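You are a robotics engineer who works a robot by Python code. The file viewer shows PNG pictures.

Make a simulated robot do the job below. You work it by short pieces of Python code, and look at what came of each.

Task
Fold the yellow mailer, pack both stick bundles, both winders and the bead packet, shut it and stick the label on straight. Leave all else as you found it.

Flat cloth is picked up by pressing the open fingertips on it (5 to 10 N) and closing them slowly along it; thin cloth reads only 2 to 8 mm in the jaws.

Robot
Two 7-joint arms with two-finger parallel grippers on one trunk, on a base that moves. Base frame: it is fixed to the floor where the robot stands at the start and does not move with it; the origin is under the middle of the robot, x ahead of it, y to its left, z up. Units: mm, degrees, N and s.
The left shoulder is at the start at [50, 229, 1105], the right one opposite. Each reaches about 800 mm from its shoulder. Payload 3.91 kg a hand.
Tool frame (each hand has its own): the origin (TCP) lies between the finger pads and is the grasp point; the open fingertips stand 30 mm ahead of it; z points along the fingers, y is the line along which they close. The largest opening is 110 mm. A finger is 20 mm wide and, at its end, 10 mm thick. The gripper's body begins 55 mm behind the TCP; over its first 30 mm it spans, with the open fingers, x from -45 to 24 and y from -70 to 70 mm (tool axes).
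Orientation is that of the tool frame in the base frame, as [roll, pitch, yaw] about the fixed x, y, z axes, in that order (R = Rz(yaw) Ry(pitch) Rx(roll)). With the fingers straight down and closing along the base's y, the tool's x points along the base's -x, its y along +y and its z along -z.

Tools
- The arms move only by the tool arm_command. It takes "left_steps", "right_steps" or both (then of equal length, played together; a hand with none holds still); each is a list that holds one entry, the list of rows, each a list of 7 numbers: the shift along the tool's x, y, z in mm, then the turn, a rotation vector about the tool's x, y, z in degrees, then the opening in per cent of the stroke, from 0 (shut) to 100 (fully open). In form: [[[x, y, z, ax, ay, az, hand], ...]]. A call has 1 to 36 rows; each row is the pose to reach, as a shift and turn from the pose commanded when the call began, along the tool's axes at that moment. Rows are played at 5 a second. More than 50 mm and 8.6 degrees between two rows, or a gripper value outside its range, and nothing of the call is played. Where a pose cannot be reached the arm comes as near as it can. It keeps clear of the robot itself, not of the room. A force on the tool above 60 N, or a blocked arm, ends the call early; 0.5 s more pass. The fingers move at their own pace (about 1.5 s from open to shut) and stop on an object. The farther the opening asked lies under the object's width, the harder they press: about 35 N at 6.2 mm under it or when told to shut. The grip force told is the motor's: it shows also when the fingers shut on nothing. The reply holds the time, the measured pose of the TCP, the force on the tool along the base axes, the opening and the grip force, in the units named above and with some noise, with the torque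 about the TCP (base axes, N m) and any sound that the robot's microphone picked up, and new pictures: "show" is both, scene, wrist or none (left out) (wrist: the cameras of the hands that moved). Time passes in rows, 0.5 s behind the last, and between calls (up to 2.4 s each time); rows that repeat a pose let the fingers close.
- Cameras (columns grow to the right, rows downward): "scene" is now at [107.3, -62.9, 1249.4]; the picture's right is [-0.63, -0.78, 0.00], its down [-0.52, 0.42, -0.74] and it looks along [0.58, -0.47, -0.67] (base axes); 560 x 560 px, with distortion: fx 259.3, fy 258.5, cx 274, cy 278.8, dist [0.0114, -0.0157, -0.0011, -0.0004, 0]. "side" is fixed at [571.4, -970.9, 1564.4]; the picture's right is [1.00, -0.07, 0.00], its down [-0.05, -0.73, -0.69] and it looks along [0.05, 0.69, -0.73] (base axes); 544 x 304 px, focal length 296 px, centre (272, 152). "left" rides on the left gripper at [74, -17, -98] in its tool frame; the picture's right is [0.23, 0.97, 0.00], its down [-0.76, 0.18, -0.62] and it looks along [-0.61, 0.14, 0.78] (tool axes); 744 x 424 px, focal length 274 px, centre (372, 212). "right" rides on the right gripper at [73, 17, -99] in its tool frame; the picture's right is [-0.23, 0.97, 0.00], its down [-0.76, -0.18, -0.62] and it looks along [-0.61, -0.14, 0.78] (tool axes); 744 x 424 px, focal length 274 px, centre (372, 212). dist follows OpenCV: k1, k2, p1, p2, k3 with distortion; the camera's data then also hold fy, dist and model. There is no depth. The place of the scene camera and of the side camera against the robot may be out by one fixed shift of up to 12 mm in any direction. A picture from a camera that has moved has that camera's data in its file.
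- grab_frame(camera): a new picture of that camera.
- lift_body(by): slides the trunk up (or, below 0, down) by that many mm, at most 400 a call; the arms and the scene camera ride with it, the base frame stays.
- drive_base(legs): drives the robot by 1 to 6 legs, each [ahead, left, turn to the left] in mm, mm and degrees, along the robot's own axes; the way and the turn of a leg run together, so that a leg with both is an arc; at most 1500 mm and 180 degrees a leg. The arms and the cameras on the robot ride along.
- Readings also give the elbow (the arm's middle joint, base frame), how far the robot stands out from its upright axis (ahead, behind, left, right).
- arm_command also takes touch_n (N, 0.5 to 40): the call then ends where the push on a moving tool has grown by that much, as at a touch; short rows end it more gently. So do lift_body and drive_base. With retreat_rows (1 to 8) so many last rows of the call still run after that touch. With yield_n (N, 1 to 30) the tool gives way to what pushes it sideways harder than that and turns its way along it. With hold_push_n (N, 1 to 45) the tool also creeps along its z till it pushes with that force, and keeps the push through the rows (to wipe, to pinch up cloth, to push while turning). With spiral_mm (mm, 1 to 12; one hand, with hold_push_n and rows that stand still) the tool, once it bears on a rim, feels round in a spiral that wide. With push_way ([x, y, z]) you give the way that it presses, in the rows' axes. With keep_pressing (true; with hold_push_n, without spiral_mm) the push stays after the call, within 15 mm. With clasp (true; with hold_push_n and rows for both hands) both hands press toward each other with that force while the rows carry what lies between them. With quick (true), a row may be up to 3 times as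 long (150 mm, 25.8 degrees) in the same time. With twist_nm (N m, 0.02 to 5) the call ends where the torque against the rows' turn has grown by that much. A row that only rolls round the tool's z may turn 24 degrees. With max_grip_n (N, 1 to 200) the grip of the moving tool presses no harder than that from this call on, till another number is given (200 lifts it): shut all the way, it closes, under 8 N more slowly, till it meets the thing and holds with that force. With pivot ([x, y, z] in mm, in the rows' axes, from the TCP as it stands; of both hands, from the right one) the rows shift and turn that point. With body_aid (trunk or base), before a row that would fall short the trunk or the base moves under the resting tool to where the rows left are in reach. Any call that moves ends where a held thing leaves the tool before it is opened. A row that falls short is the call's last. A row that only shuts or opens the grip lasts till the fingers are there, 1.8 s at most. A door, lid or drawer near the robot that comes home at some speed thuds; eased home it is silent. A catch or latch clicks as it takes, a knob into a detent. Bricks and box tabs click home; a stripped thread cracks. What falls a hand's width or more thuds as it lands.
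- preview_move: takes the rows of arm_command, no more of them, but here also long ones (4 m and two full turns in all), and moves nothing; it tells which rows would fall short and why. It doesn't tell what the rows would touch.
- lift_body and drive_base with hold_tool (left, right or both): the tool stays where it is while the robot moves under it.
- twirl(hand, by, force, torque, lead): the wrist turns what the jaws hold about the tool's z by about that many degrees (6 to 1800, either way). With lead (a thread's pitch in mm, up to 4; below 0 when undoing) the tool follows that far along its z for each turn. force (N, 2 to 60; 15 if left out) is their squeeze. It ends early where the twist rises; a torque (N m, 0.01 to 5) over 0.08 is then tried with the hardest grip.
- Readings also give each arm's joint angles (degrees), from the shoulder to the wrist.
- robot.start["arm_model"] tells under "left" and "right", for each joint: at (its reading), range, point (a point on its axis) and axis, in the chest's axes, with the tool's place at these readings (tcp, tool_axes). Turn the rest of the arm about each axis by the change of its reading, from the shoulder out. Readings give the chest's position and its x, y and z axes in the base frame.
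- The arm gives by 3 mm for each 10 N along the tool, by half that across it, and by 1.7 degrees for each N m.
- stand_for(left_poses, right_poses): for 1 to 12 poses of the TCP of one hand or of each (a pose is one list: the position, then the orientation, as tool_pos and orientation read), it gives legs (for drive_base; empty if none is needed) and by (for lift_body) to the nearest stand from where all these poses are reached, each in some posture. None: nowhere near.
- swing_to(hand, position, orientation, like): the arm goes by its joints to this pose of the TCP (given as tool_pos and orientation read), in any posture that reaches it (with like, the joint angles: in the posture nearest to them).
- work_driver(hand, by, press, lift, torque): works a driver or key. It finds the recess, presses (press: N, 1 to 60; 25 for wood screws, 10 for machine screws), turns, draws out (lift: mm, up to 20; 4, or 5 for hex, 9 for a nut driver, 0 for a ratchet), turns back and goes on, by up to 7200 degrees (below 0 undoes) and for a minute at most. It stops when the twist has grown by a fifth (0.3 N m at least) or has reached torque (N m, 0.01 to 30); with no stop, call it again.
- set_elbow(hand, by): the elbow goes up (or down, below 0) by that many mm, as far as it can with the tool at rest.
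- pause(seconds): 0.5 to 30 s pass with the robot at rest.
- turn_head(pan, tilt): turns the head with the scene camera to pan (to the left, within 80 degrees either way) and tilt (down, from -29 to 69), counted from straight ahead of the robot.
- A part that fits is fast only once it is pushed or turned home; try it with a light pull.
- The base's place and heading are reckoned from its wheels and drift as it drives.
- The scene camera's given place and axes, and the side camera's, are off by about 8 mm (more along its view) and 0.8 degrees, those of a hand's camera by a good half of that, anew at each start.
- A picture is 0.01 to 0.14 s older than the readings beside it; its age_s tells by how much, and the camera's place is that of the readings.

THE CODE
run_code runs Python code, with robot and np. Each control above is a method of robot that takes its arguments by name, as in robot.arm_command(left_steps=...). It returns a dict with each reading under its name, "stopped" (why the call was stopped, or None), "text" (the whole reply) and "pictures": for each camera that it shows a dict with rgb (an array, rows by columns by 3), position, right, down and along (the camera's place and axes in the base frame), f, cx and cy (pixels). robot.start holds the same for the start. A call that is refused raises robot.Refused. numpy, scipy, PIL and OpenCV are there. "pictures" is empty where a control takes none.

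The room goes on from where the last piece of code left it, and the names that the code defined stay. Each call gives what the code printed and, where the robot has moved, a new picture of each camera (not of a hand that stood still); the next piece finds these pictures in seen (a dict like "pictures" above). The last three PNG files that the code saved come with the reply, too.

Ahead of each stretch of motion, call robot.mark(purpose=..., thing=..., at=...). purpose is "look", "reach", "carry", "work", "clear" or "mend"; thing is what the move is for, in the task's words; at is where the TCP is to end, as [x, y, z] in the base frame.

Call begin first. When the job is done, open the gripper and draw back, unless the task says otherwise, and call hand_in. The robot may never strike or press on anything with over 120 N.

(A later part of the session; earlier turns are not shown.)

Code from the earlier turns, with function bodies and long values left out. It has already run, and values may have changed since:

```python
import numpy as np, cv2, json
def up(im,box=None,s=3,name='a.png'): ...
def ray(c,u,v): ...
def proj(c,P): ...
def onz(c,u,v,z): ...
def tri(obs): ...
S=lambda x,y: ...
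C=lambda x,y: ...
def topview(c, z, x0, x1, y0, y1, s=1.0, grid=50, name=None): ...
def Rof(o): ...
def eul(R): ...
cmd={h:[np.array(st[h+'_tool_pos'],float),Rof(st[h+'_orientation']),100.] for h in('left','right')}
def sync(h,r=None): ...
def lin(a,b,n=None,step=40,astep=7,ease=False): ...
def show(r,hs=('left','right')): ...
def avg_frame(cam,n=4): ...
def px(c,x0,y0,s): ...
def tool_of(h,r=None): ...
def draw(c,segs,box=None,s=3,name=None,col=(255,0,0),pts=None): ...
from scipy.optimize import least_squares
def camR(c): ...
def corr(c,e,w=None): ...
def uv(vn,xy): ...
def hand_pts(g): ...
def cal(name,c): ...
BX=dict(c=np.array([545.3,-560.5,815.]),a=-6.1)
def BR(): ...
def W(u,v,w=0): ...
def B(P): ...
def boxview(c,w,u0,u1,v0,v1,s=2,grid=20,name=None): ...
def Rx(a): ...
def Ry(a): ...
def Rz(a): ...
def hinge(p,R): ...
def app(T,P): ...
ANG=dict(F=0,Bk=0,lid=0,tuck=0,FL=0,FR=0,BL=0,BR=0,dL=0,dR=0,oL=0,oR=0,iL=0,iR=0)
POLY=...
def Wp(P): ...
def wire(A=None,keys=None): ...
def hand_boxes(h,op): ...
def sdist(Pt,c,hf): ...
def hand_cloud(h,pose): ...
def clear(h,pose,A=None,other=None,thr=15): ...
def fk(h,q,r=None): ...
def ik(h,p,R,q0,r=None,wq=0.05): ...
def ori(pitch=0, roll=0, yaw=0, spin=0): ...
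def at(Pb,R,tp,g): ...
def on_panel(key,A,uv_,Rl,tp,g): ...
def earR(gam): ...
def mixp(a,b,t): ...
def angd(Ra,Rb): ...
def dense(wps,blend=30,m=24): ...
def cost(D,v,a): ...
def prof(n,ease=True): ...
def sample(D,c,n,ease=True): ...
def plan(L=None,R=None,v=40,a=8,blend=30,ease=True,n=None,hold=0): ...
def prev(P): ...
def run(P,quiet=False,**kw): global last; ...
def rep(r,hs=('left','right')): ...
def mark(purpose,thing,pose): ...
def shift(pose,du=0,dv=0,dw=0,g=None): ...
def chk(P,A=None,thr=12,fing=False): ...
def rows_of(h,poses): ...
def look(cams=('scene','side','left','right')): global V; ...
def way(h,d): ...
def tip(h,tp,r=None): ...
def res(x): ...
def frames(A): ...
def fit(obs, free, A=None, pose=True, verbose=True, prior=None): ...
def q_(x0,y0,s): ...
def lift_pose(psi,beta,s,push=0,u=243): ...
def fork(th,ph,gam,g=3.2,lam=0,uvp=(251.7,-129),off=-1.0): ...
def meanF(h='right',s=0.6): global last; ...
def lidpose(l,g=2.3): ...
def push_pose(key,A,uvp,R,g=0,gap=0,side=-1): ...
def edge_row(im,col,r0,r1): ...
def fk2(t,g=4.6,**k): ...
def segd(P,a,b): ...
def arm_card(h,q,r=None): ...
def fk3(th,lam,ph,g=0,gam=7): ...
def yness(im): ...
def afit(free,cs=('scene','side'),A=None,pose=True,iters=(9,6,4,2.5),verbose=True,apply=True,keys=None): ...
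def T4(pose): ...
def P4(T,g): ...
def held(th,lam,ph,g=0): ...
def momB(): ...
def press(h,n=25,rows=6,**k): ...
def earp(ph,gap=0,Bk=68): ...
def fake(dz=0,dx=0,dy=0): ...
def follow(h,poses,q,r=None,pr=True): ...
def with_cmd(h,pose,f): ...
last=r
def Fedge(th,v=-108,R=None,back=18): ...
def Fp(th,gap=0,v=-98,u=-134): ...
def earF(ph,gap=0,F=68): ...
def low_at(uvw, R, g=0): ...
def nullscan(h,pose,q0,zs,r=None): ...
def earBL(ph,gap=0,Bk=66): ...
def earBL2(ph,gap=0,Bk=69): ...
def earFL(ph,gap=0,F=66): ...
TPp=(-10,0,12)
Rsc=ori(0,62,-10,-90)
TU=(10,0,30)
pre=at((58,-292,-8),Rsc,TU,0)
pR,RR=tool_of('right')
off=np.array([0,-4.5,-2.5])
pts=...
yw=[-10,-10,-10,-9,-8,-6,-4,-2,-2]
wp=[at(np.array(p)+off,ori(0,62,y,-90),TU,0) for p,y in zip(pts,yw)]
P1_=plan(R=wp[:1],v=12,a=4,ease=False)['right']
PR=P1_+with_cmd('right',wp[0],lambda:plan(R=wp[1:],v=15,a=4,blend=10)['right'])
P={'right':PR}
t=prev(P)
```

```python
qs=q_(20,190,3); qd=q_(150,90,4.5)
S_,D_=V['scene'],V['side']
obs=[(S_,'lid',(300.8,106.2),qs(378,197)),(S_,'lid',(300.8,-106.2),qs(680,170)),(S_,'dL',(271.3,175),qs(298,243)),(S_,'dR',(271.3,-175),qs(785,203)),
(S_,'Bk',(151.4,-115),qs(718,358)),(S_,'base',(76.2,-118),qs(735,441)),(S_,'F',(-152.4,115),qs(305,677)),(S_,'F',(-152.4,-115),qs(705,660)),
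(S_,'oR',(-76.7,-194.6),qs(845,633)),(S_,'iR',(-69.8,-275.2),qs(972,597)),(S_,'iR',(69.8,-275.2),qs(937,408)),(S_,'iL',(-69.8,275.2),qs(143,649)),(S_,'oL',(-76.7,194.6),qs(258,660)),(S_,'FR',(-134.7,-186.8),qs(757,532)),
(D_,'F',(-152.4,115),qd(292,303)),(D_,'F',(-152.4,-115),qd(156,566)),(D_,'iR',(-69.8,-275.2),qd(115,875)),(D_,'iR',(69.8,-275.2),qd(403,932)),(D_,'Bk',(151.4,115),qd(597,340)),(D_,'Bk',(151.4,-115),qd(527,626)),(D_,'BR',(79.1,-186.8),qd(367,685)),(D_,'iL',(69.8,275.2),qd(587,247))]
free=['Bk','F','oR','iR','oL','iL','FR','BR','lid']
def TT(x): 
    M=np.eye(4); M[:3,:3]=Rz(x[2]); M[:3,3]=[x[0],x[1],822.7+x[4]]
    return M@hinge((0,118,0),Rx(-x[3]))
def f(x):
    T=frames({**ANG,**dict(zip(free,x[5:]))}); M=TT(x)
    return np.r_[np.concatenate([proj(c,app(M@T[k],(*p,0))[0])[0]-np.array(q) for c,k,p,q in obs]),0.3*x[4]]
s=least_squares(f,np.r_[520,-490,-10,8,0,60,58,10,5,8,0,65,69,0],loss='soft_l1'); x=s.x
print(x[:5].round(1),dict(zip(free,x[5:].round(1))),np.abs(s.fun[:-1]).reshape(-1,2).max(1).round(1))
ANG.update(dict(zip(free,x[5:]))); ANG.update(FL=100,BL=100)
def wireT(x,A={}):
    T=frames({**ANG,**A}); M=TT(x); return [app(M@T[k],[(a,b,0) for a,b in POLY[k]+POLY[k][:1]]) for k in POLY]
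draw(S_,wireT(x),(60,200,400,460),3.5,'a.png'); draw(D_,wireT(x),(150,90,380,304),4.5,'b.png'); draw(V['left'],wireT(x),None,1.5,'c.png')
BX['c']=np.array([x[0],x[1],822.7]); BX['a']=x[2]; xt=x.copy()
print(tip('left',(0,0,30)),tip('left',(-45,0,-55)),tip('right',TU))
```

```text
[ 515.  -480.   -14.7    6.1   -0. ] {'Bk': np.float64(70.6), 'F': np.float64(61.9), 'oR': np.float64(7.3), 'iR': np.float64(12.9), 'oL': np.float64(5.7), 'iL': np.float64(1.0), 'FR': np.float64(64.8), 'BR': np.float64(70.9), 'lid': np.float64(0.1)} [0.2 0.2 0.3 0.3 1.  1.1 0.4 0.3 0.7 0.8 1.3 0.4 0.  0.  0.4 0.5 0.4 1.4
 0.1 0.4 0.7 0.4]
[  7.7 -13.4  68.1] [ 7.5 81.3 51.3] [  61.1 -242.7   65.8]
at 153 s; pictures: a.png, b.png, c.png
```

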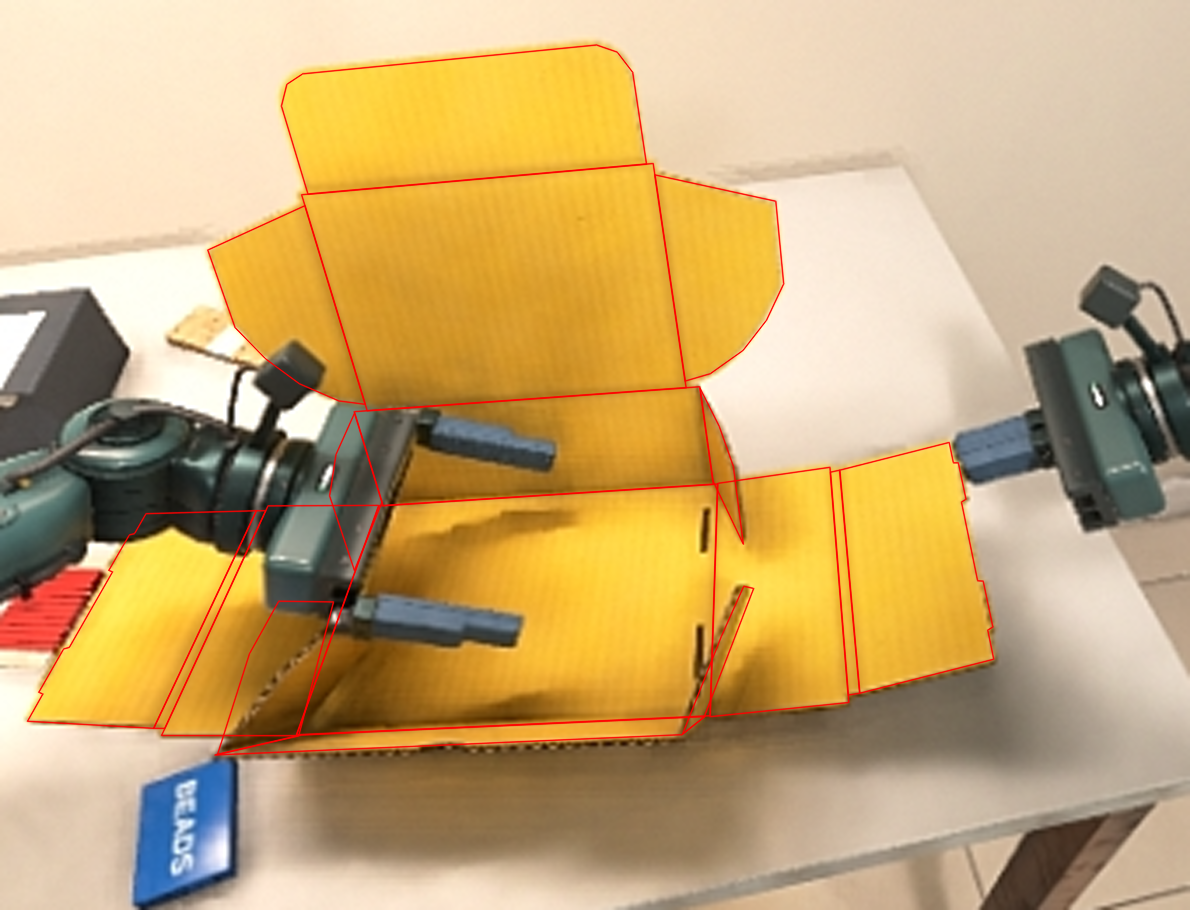

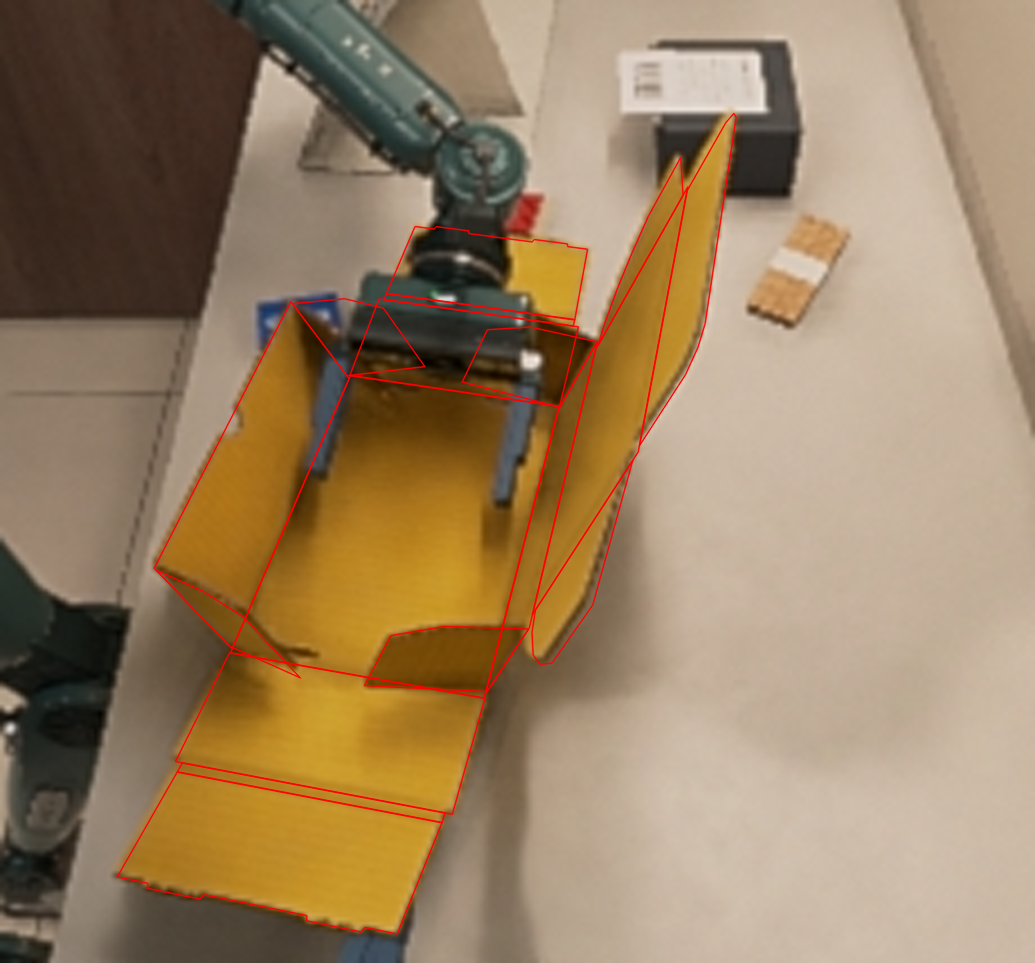

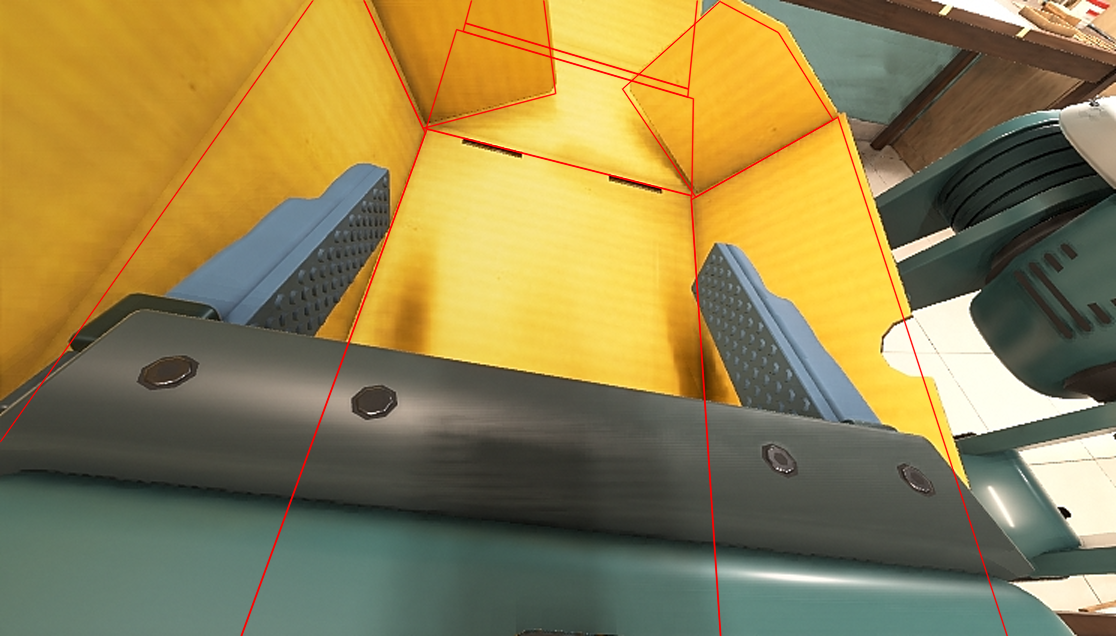

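```python
sync('left'); cmd['left'][2]=104/1.09
print(tip('left',(0,0,30)), B(cmd['right'][0]+cmd['right'][1]@TU))
L0=tuple(cmd['left']); R0_=tuple(cmd['right'])
n1=8
PR=plan(R=[shift(R0_,-2,-100,0)],n=n1)['right']
c_now=BX['c'].copy(); BX['c']=c_now+BR()@[0,-92,0]
La=shift(L0,-2,-62,2)
Rb=ori(0,-10,0,90)
Lb_=low_at((0,40,-12),Rb,70)
PL1=plan(L=[La],n=n1)['left']
wl=[at((4,14,100),ori(0,-62,0,90),(0,0,30),85),at((0,30,60),ori(0,-22,0,90),(0,0,30),72),low_at((0,40,14),Rb,70),Lb_]
PL2=with_cmd('left',La,lambda:plan(L=wl,v=25,a=8,blend=25)['left'])
PL=PL1+PL2; PR=PR+[PR[-1]]*len(PL2)
P={'left':PL,'right':PR}; prev(P)
for i,p in enumerate(PL[n1-1:]): print(i,B(p[0]+p[1]@[0,0,30]).round(),B(p[0]+p[1]@[-45,0,-55]).round(),clear('left',p,dict(FL=85,BL=85,Bk=64,F=60),None,12))
o=follow('left',PL,np.array(last['left_joint angles']),pr=False); print([min(arm_card('left',q)) for q,e in o])
BX['c']=c_now
```

```text
[  7.7 -13.4  68.1] [  60.66 -246.48   64.5 ]
19 rows: every row is in reach
0 [ 6. 17. 70.] [  5. 111.  53.] ['body/BL -19', 'body/FL -19']
1 [ 5. 16. 78.] [  5. 111.  66.] ['body/BL -14', 'body/FL -15']
2 [ 4. 15. 93.] [  4. 111.  91.] ['body/BL 10', 'body/FL 9']
3 [ 3. 16. 93.] [  3. 111. 104.] []
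4 [ 3. 19. 84.] [  3. 112. 108.] []
5 [ 2. 22. 76.] [  2. 111. 113.] []
6 [ 1. 25. 69.] [  1. 108. 117.] []
7 [ 0. 29. 61.] [  0. 105. 120.] []
8 [-0. 35. 39.] [ -0. 102. 108.] []
9 [-0. 39. 14.] [ 0. 99. 89.] []
10 [-0. 40. -3.] [ 0. 99. 73.] ['f-1/base -3', 'f+1/base -3']
11 [ -0.  40. -10.] [ 0. 99. 66.] ['f-1/base -3', 'f+1/base -3']
[90, 94, 99, 104, 109, 113, 116, 117, 119, 126, 134, 144, 155, 170, 187, 200, 207, 204, 202]
at 153 s; pictures: scene, side
```

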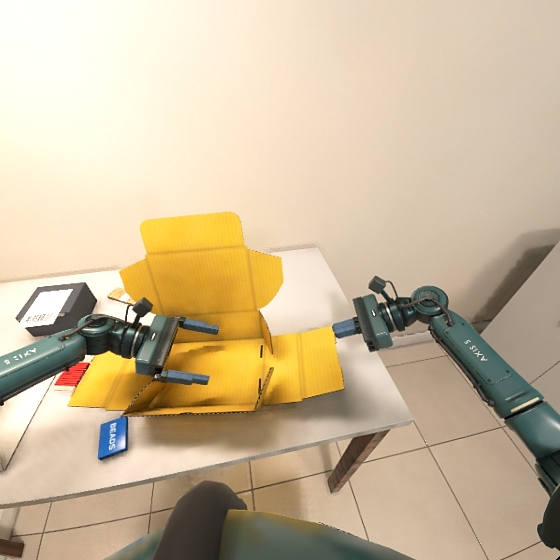

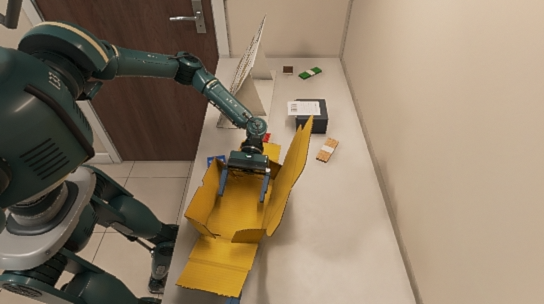

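```python
Rend=shift(PR[-1],0,8,-8)
for j,i in enumerate(range(len(PR)-4,len(PR))): PR[i]=mixp(PR[n1-1],Rend,(j+1)/4)
P={'left':PL,'right':PR}
mark('mend','yellow mailer',Lb_)
r=run(P); look()
BX['c']=c_now+BR()@[0,-95,0]; ANG.update(oL=0,iL=0,oR=18,iR=15,FL=80,BL=80,Bk=64,F=60)
afit(['Bk','lid','oR','iR'],keys=['base','oL','iL','oR','iR','lid','tuck','dL','dR'],iters=(12,9,6,4,2.5))
draw(V['scene'],wire(),(100,200,440,480),3,'a.png'); draw(V['right'],wire(),None,1.5,'b.png')
print(BX,tip('left',(0,0,30)),tip('right',TU))
```

```text
t 158.4 stopped: None
  | left joints allow a turn about the tool's z of: [140.0, -210.0]
  | right joints allow a turn about the tool's z of: [270.0, -80.0]
  left box [  0.  -46.7  31.5] err [ 0.   0.1 12.2] 0.7 F [-4.5  2.6 30.5] T [0.19 0.35 0.2 ] op 80.3 gf 10.1 q [  94.   12. -128.   90.  -79.   45.  -28.]
  right box [  59.5 -367.4   62.5] err [1.7 2.3 0.7] 0.0 F [ 0.2 -0.5  0.4] T [0.01 0.01 0.  ] op 0.0 gf 27.3 q [ 10.  43.  -5.  80. -75.  83. -86.]
shift [-3.8 53.9] turn 1.26 {'Bk': 71.7, 'lid': -5.5, 'oR': 7.3, 'iR': -39.5} n 194 med 0.65
{'c': array([ 500.91, -518.88,  822.7 ]), 'a': np.float64(-13.433718568541106)} [  3.7 -10.7   1.9] [  57.7 -296.4   57.2]
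at 158 s; pictures: scene, right, left, side, a.png, b.png
```

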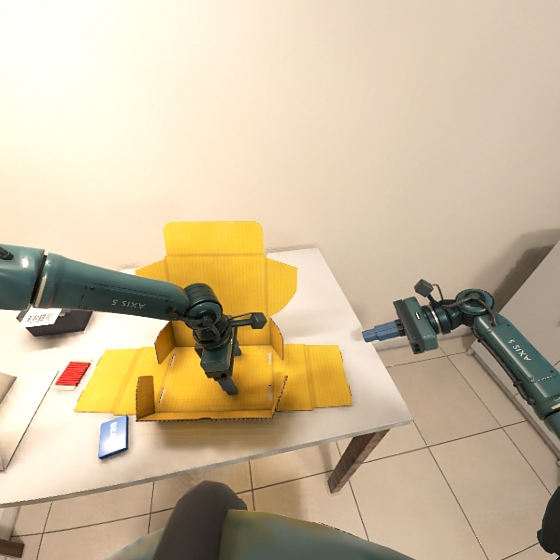

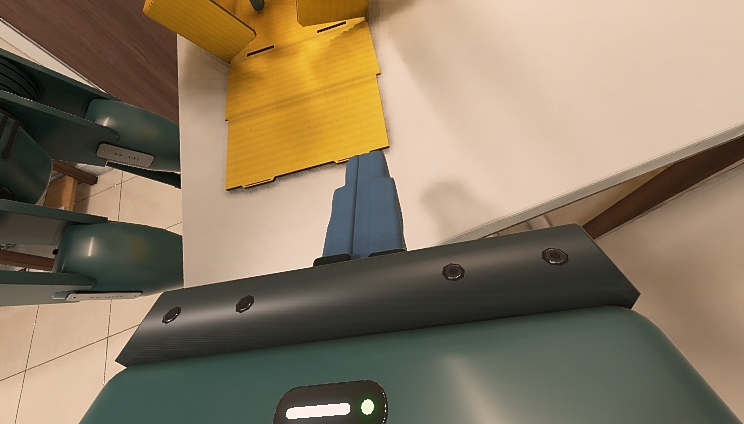

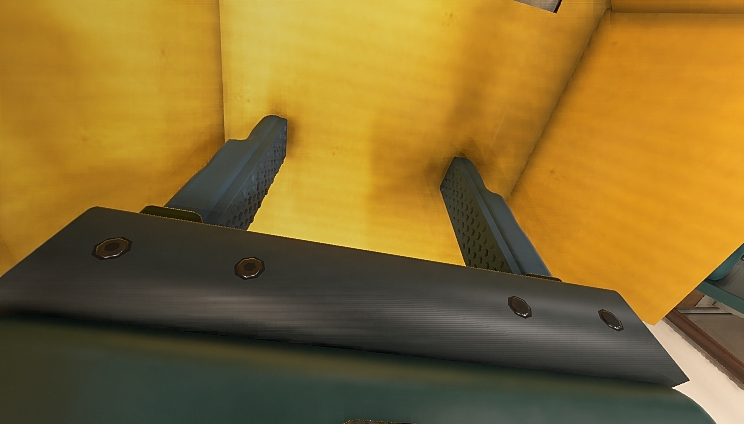

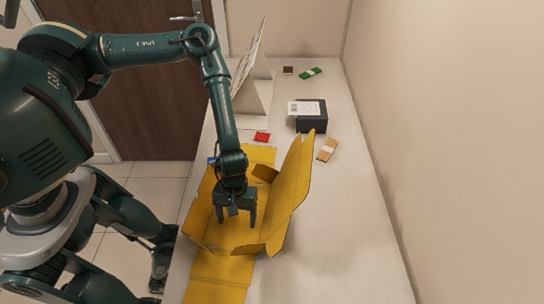

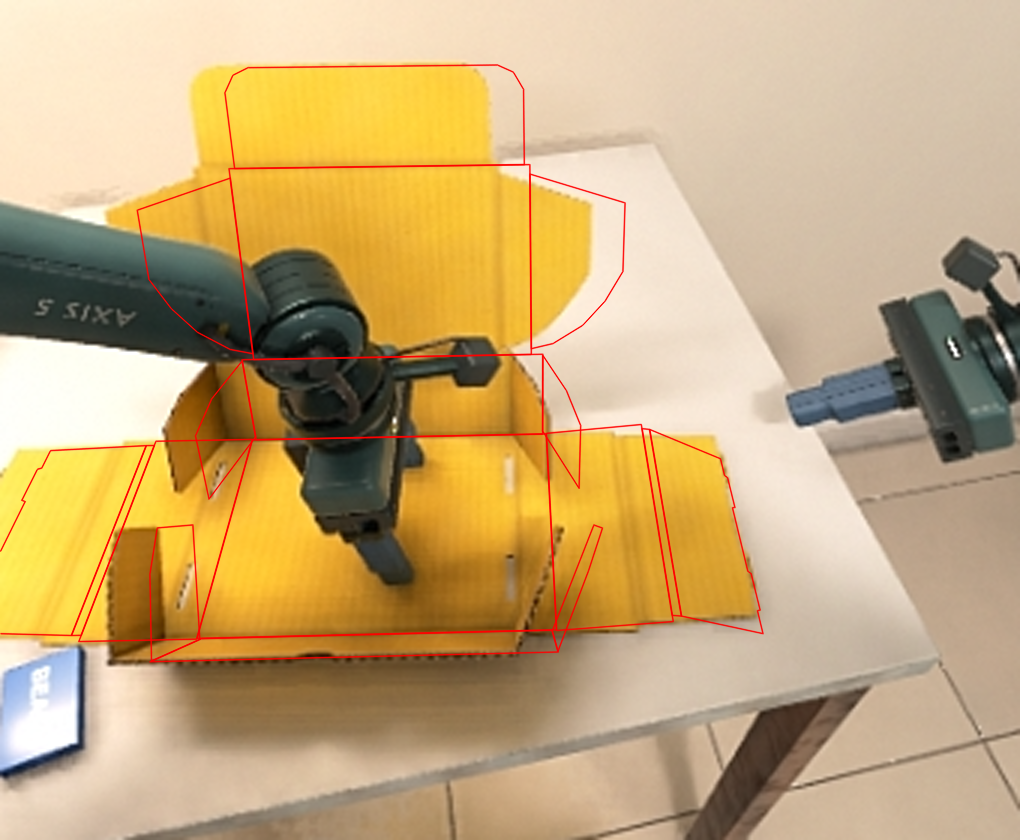

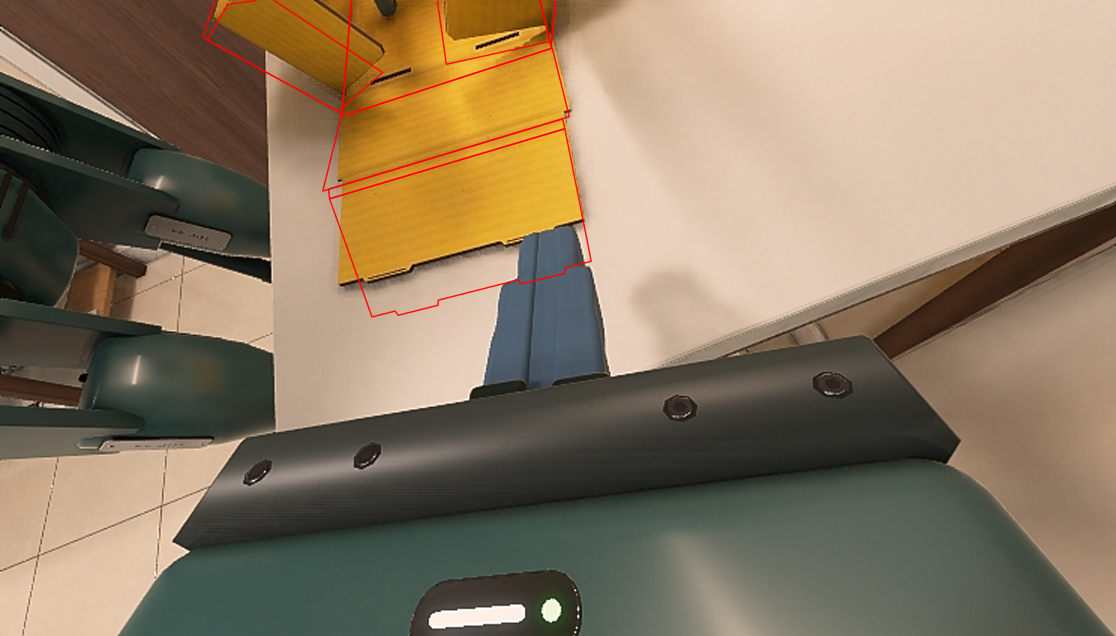

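```python
BX['c']=BX['c']+BR()@[0,23,0]; ANG.update(oR=0,iR=0,Bk=68,lid=0,F=60)
afit(['Bk','lid','oR','iR'],keys=['base','oL','iL','oR','iR','lid','tuck','dL','dR'],iters=(8,6,4,2.5))
qs=q_(100,200,3)
obs=[(V['scene'],'F',(-152.4,115),qs(108,662)),(V['scene'],'F',(-152.4,-115),qs(518,653)),(V['scene'],'FL',(-134.7,186.8),qs(115,528)),(V['scene'],'FL',(-79.1,186.8),qs(158,528)),(V['scene'],'FR',(-134.7,-186.8),qs(560,527)),(V['scene'],'BL',(79.1,186.8),qs(175,490)),(V['scene'],'BL',(134.7,186.8),qs(164,432)),(V['scene'],'BR',(79.1,-186.8),qs(549,482))]
bx,an=fit(obs,['F','FL','FR','BL','BR'],pose=False); ANG.update(an)
draw(V['scene'],wire(),(60,200,400,460),3.5,'a.png'); draw(V['right'],wire(),(100,0,500,260),3,'b.png'); up(V['right']['rgb'],(200,100,420,220),5,'c.png')
print(BX,tip('left',(0,0,30)),tip('right',TU)); print(ANG)
```

```text
shift [-0.8  1.3] turn 0.0 {'Bk': 67.8, 'lid': -0.6, 'oR': -0.9, 'iR': 5.2} n 365 med 0.29
shift [ 0. -0.] turn 0.0 {'F': np.float64(60.7), 'FL': np.float64(79.8), 'FR': np.float64(66.3), 'BL': np.float64(81.8), 'BR': np.float64(68.3)} res [0.8 1.1 0.5 0.7 0.1 1.7 1.3 0.4]
{'c': array([ 505.74, -495.02,  822.7 ]), 'a': np.float64(-13.43297916254252)} [  4.5 -35.    1.9] [  58.5 -320.7   57.2]
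{'F': np.float64(60.6549966792429), 'Bk': np.float64(67.82168390466273), 'lid': np.float64(-0.5640113207430929), 'tuck': 0, 'FL': np.float64(79.75437662254679), 'FR': np.float64(66.26600443904246), 'BL': np.float64(81.82932895672582), 'BR': np.float64(68.26816007984252), 'dL': 0, 'dR': np.float64(-0.4612599935936314), 'oL': 0, 'oR': np.float64(-0.8739276857680496), 'iL': 0, 'iR': np.float64(5.2288749061485875)}
at 158 s; pictures: a.png, b.png, c.png
```

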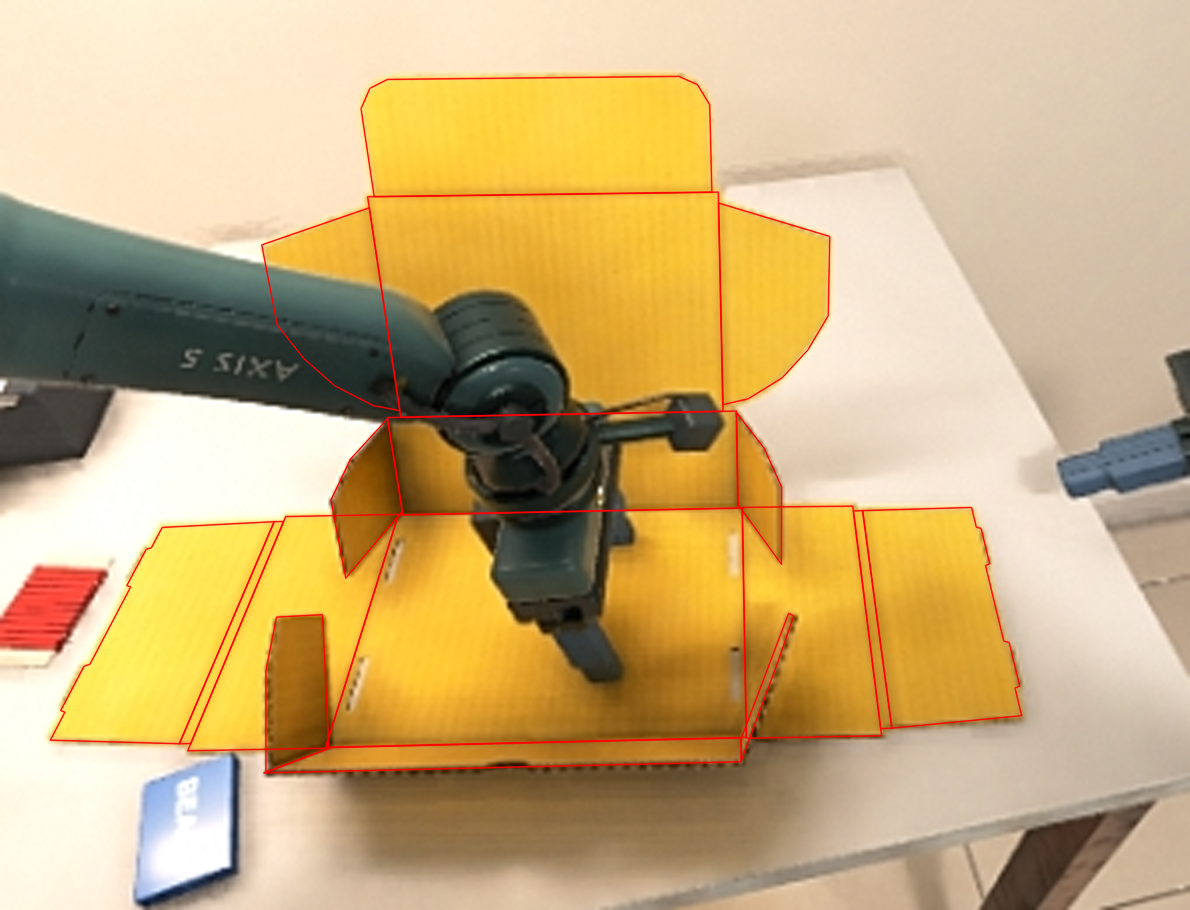

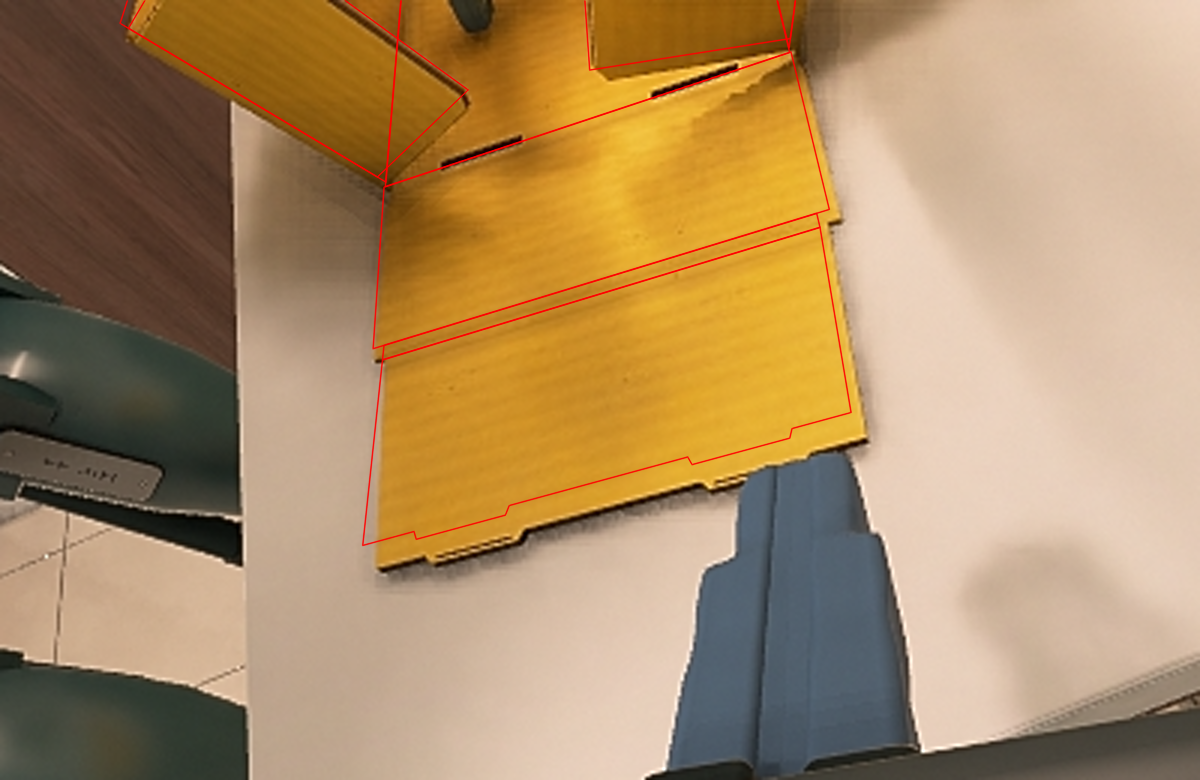

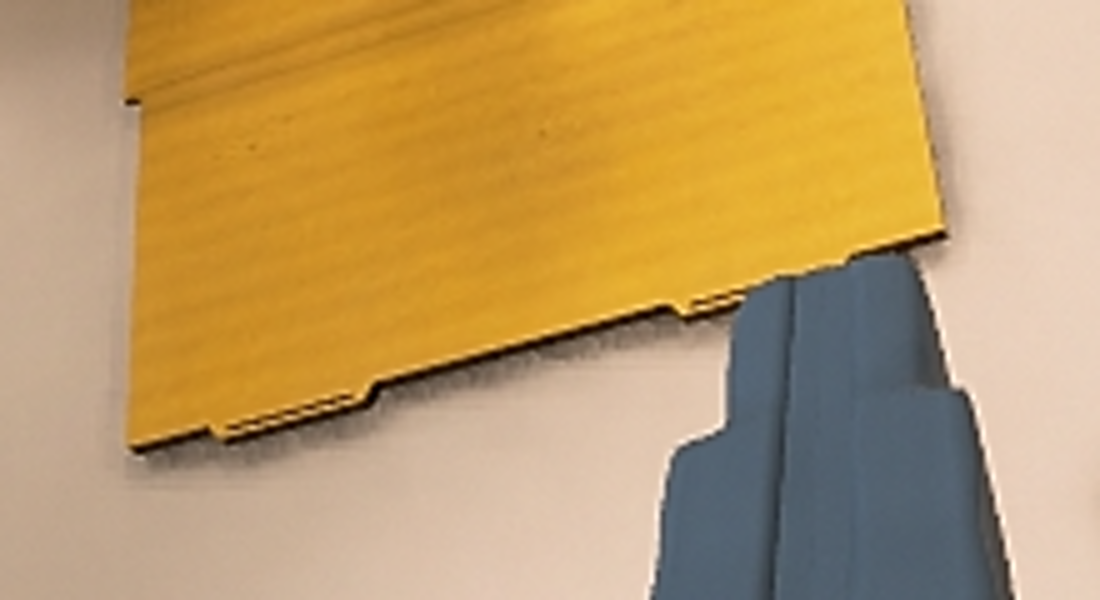

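```python
ANG.update(oR=0,iR=0)
def Fgrip(F,h=31,v=40,g=0,dp=0):
    T=frames({**ANG,'F':F})['F']; Pp=app(T,(-76.5-h,v,-1.5))[0]
    return at(Pp,ori(90-F+dp,0,0,90),(0,0,30),g)
pL,RL=tool_of('left')
g0=Fgrip(61,92,g=34); g1=Fgrip(61,33,g=30)
wl=[(pL+[0,0,4],cmd['left'][1],73),at((-8,-5,62),ori(5,-6,0,90),(0,0,30),62),at((-70,30,112),ori(20,0,0,90),(0,0,30),40),g0,g1]
PL=plan(L=wl,v=28,a=8,blend=22)['left']
P={'left':PL}; prev(P)
for i,p in enumerate(PL): print(i,B(p[0]+p[1]@[0,0,30]).round(),round(p[2]),clear('left',p,{},None,12))
follow('left',PL[::3]+[g1],np.array(last['left_joint angles']));
# where the blank is to go
BXn=dict(c=np.array([515,-620,822.7]),a=-9.0)
def inframe(bx,f):
    s=dict(BX); BX.update(bx)
    try: return f()
    finally: BX.update(s)
g2=inframe(BXn,lambda:Fgrip(63,33))
follow('left',[g1,g2,inframe(BXn,lambda:at((0,125,86),ori(0,-90,0,90),(-10,0,5),95))],np.array(last['left_joint angles']));
Rf=inframe(BXn,lambda:[at((-100,-205,22),ori(0,58,-48,-90),TU,0),at((-55,-180,22),ori(0,58,-48,-90),TU,0),at((-50,-150,56),ori(0,58,-30,-90),TU,0),at((-50,-115,66),ori(0,58,-15,-90),TU,0),at((0,-115,25),ori(0,0,0,0),(0,0,30),0)])
follow('right',Rf,np.array(last['right_joint angles']));
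```

```text
12 rows: every row is in reach
0 [  4. -35.   1.] 72 ['f-1/base -0', 'f+1/base -1']
1 [  1. -27.  21.] 70 []
2 [ -4. -14.  45.] 65 []
3 [-15.  -1.  67.] 60 []
4 [-34.  10.  83.] 53 []
5 [-53.  20.  98.] 46 []
6 [-75.  30. 106.] 40 []
7 [-97.  35.  95.] 37 []
8 [-115.   39.   78.] 34 []
9 [-107.   40.   52.] 32 []
10 [-98.  40.  35.] 31 []
11 [-94.  40.  28.] 30 []
[  4. -30.  30.] [  94.   13. -128.   90.  -79.   44.  -29.] 0.0 elbow [ 450. -259. 1218.] [213, 213, 355]
[-19.   1.  96.] [ 107.   18. -130.  108.  -89.   46.  -12.] 0.1 elbow [ 436. -228. 1286.] [256, 246, 338]
[-85.  30. 134.] [ 112.   26. -129.  133. -118.   59.   17.] 0.1 elbow [ 420. -188. 1305.] [271, 263, 338]
[-122.   40.   79.] [  98.   25. -135.  139. -148.   72.   34.] 0.1 elbow [ 436. -191. 1234.] [206, 206, 333]
[-108.   40.   54.] [  95.   24. -136.  134. -150.   69.   33.] 0.0 elbow [ 438. -195. 1218.] [194, 194, 325]
[-108.   40.   54.] [  85.   32. -127.  134. -151.   75.   23.] 0.2 elbow [ 423. -159. 1174.] [172, 172, 325]
[-71. -88.  55.] [  80.    7. -114.  114. -136.   82.   25.] 0.0 elbow [ 445. -291. 1148.] [202, 202, 449]
[28. 10. 96.] [  72.   34. -120.   73. -155.  -61.   41.] 0.2 elbow [ 405. -146. 1119.] [160, 97, 189]
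[ -67. -354.   29.] [ -34.   16.   24.  121. -105.   59.  -63.] 0.1 elbow [ -62. -815.  952.] 
[ -24. -325.   29.] [ -25.   16.   18.  118. -113.   60.  -56.] 0.0 elbow [ -18. -816.  930.] 
[ -13. -301.   63.] [ -15.   24.   14.  116. -103.   72.  -60.] 0.0 elbow [  29. -864.  932.] 
[  -9. -268.   73.] [ -6.  27.   7. 110. -98.  81. -65.] 0.0 elbow [  77. -880.  933.] 
[  47. -234.   55.] [  37.   31.  -43.  100. -132.  106. -133.] 0.1 elbow [ 258. -903. 1000.]
at 158 s; pictures: scene, side
```

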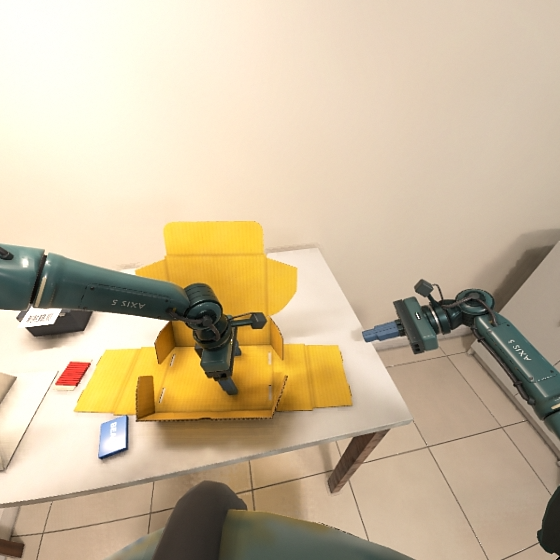

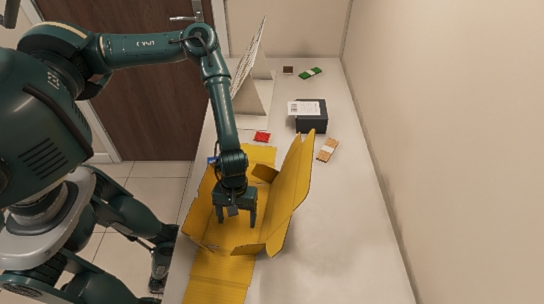

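```python
g0=Fgrip(63,90,g=34,dp=-5); g1=Fgrip(64,34,g=26,dp=-4)
wl=[(pL+[0,0,4],cmd['left'][1],73),at((-8,-5,58),ori(4,-6,0,90),(0,0,30),62),at((-68,30,108),ori(16,0,0,90),(0,0,30),40),g0,g1]
PL=plan(L=wl,v=28,a=8,blend=22)['left']; PL+=[(g1[0],g1[1],0)]
P={'left':PL}; t=prev(P)
for i,p in enumerate(PL): 
    c=clear('left',p,{},None,12)
    if c: print(i,B(p[0]+p[1]@[0,0,30]).round(),round(p[2]),c)
if 'every row' in t:
    mark('mend','yellow mailer: front wall',g1)
    r=run(P,max_grip_n=200); look()
    ANG.update(F=68)
    afit(['Bk','lid'],keys=['base','oL','iL','oR','iR','lid','tuck','dL','dR'],iters=(8,6,4,2.5))
    draw(V['scene'],wire(),(60,200,400,460),3.5,'a.png')
    print(BX,tip('left',(0,0,30)))
```

```text
13 rows: every row is in reach
0 [  4. -35.   0.] 72 ['f-1/base -1', 'f+1/base -1']
12 [-93.  40.  30.] 0 ['f-1/F 1', 'g-1/F 4', 'f+1/F -3', 'g+1/F -6']
t 162.0 stopped: None
  | left joints allow a turn about the tool's z of: [210.0, -210.0]
  left box [-104.3   37.7   58.9] err [-0.3 -2.3  1.2] 0.7 F [1.8 0.1 3.2] T [-0.03 -0.19  0.03] op 2.6 gf 35.5 q [  94.   28. -130.  132. -138.   67.   22.]
  right box [  57.8 -351.1   60.9] err [ 2.6  3.1 -0.9] 0.2 F [ 0.1 -0.4  0.7] T [ 0.   -0.01  0.01] op 0.0 gf 27.5 
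shift [-2.1 -0. ] turn 0.45 {'Bk': 67.3, 'lid': -1.0} n 370 med 0.3
{'c': array([ 503.68, -494.55,  822.7 ]), 'a': np.float64(-12.981834288532315)} [-90.5  38.7  31.1]
at 162 s; pictures: scene, left, side, a.png
```

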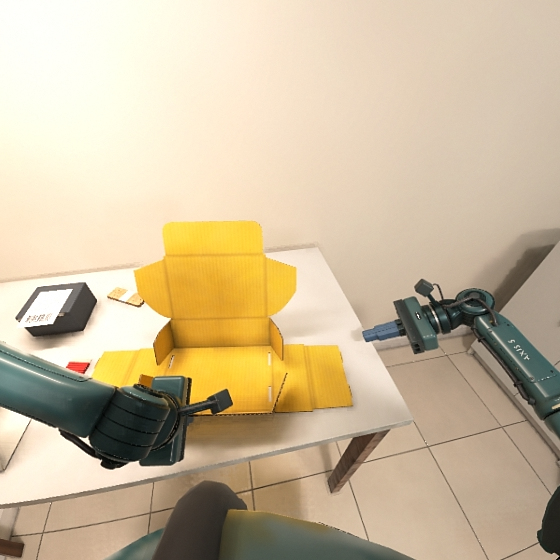

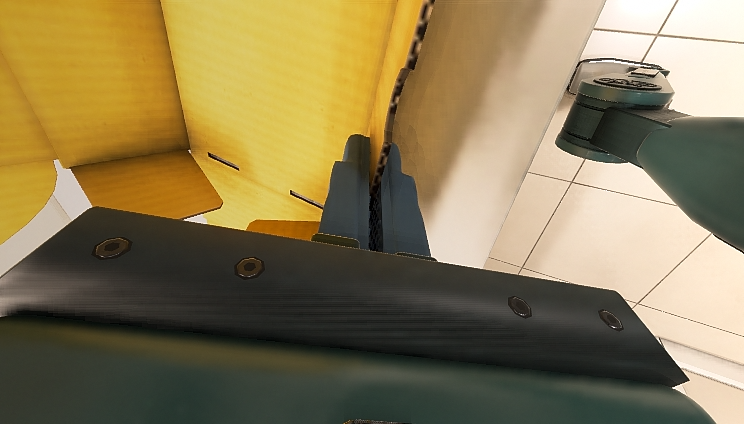

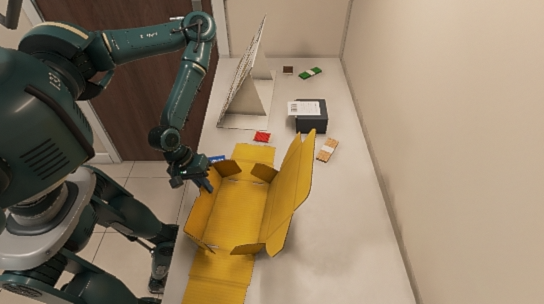

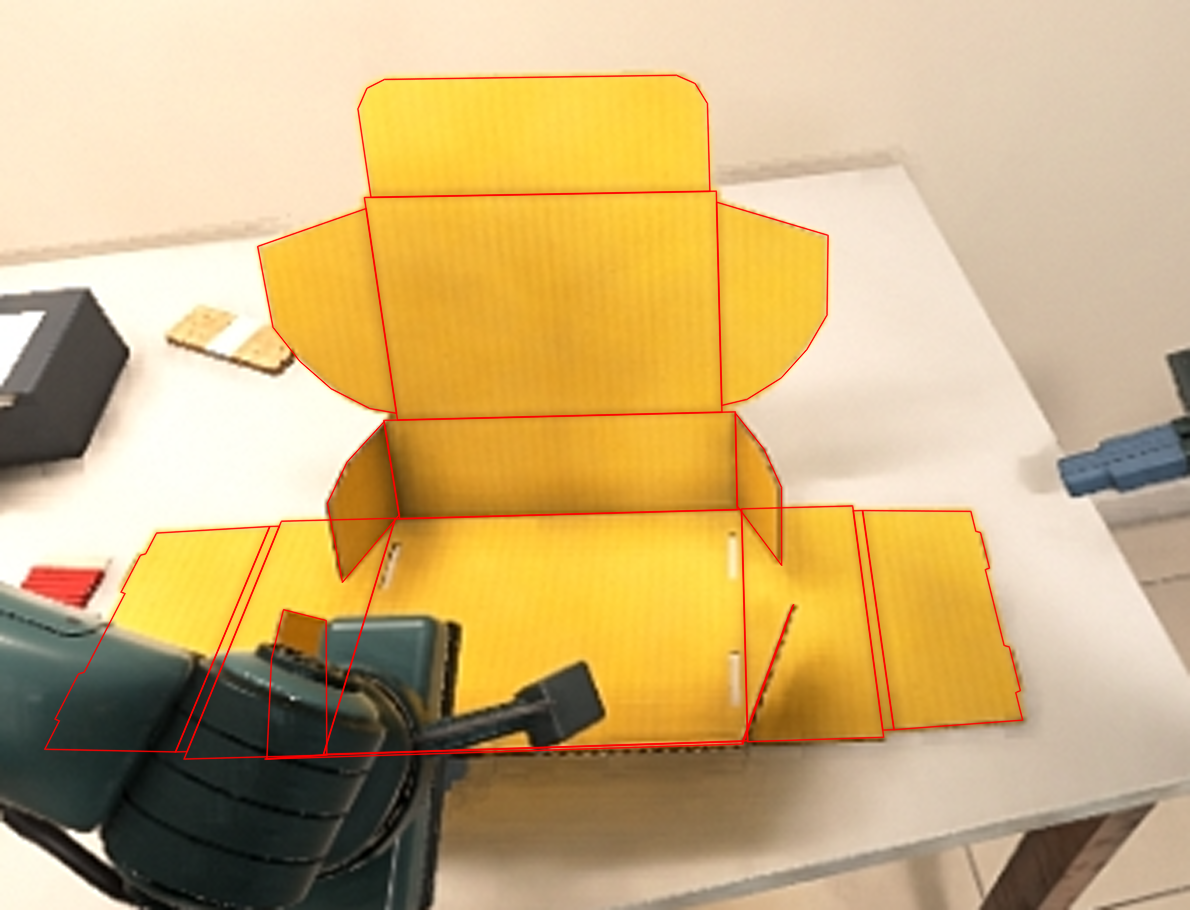

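```python
def M4(bx):
    M=np.eye(4); M[:3,:3]=Rz(bx['a']); M[:3,3]=bx['c']; return M
def P2M(p): M=np.eye(4); M[:3,:3]=p[1]; M[:3,3]=p[0]; return M
def M2P(M,g): return (M[:3,3].copy(),M[:3,:3].copy(),g)
def PIT(b): return hinge((76.5,0,-3),Ry(b))
print(app(PIT(13),(-76.5,0,0)))
GL=np.linalg.inv(M4(BX))@P2M(cmd['left'])
def Lcar(bx,b,dw=0): 
    M=M4(bx)@PIT(b)@GL; M[2,3]+=dw; return M2P(M,0)
BXm=dict(c=BX['c']*0.8+BXn['c']*0.2,a=BX['a']*.8+BXn['a']*.2)
wl=[Lcar(BXm,5),Lcar(BXn,13)]
Rfe=ori(0,58,-48,-90)
wr=inframe(BXn,lambda:[at((-60,-222,72),ori(0,60,-32,-90),TU,0),at((-108,-216,56),Rfe,TU,0),at((-102,-208,19),Rfe,TU,0)])
P=plan(L=wl,R=wr,v=24,a=6,blend=25); t=prev(P)
print([inframe(BXn,lambda:B(p[0]+p[1]@TU).round().tolist()) for p in P['right']])
if 'every row' in t:
    mark('mend','yellow mailer',wl[-1])
    r=run(P); look(); BX.update(c=BXn['c'].copy(),a=BXn['a'])
    def wireP(b,A={}):
        T=frames({**ANG,**A}); M=M4(BX)@PIT(b); return [app(M@T[k],[(a,b_,0) for a,b_ in POLY[k]+POLY[k][:1]]) for k in POLY]
    draw(V['scene'],wireP(13),(120,200,460,480),3.5,'a.png'); draw(V['right'],wireP(13),None,1.5,'b.png')
    print(tip('left',(0,0,30)),tip('right',TU))
```

```text
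[[-71.9    0.    34.34]]
11 rows: every row is in reach
[[-3.0, -206.0, 58.0], [-14.0, -209.0, 61.0], [-29.0, -213.0, 64.0], [-43.0, -217.0, 68.0], [-58.0, -220.0, 70.0], [-71.0, -220.0, 68.0], [-85.0, -219.0, 64.0], [-98.0, -217.0, 59.0], [-105.0, -213.0, 41.0], [-103.0, -209.0, 26.0], [-102.0, -208.0, 19.0]]
t 165.1 stopped: None
  | left joints allow a turn about the tool's z of: [180.0, -170.0]
  | right joints allow a turn about the tool's z of: [210.0, -200.0]
  left box [-48.3 -85.7  95.9] err [-1.5 -0.9 -0.3] 0.3 F [-0.2 -0.5  0.2] T [ 0.12 -0.01 -0.03] op 2.5 gf 34.8 q [  94.    8. -113.  106. -102.   68.    8.]
  right box [ -67.9 -350.3   27.3] err [3.  4.6 0.9] 0.4 F [0.3 0.9 0.4] T [-0.02 -0.04  0.01] op 0.0 gf 27.5 q [ -41.   28.   17.  123. -104.   41.  -54.]
[-80.1  39.8  66.3] [ -98.6 -203.7   19.9]
at 165 s; pictures: scene, right, left, side, a.png, b.png
```

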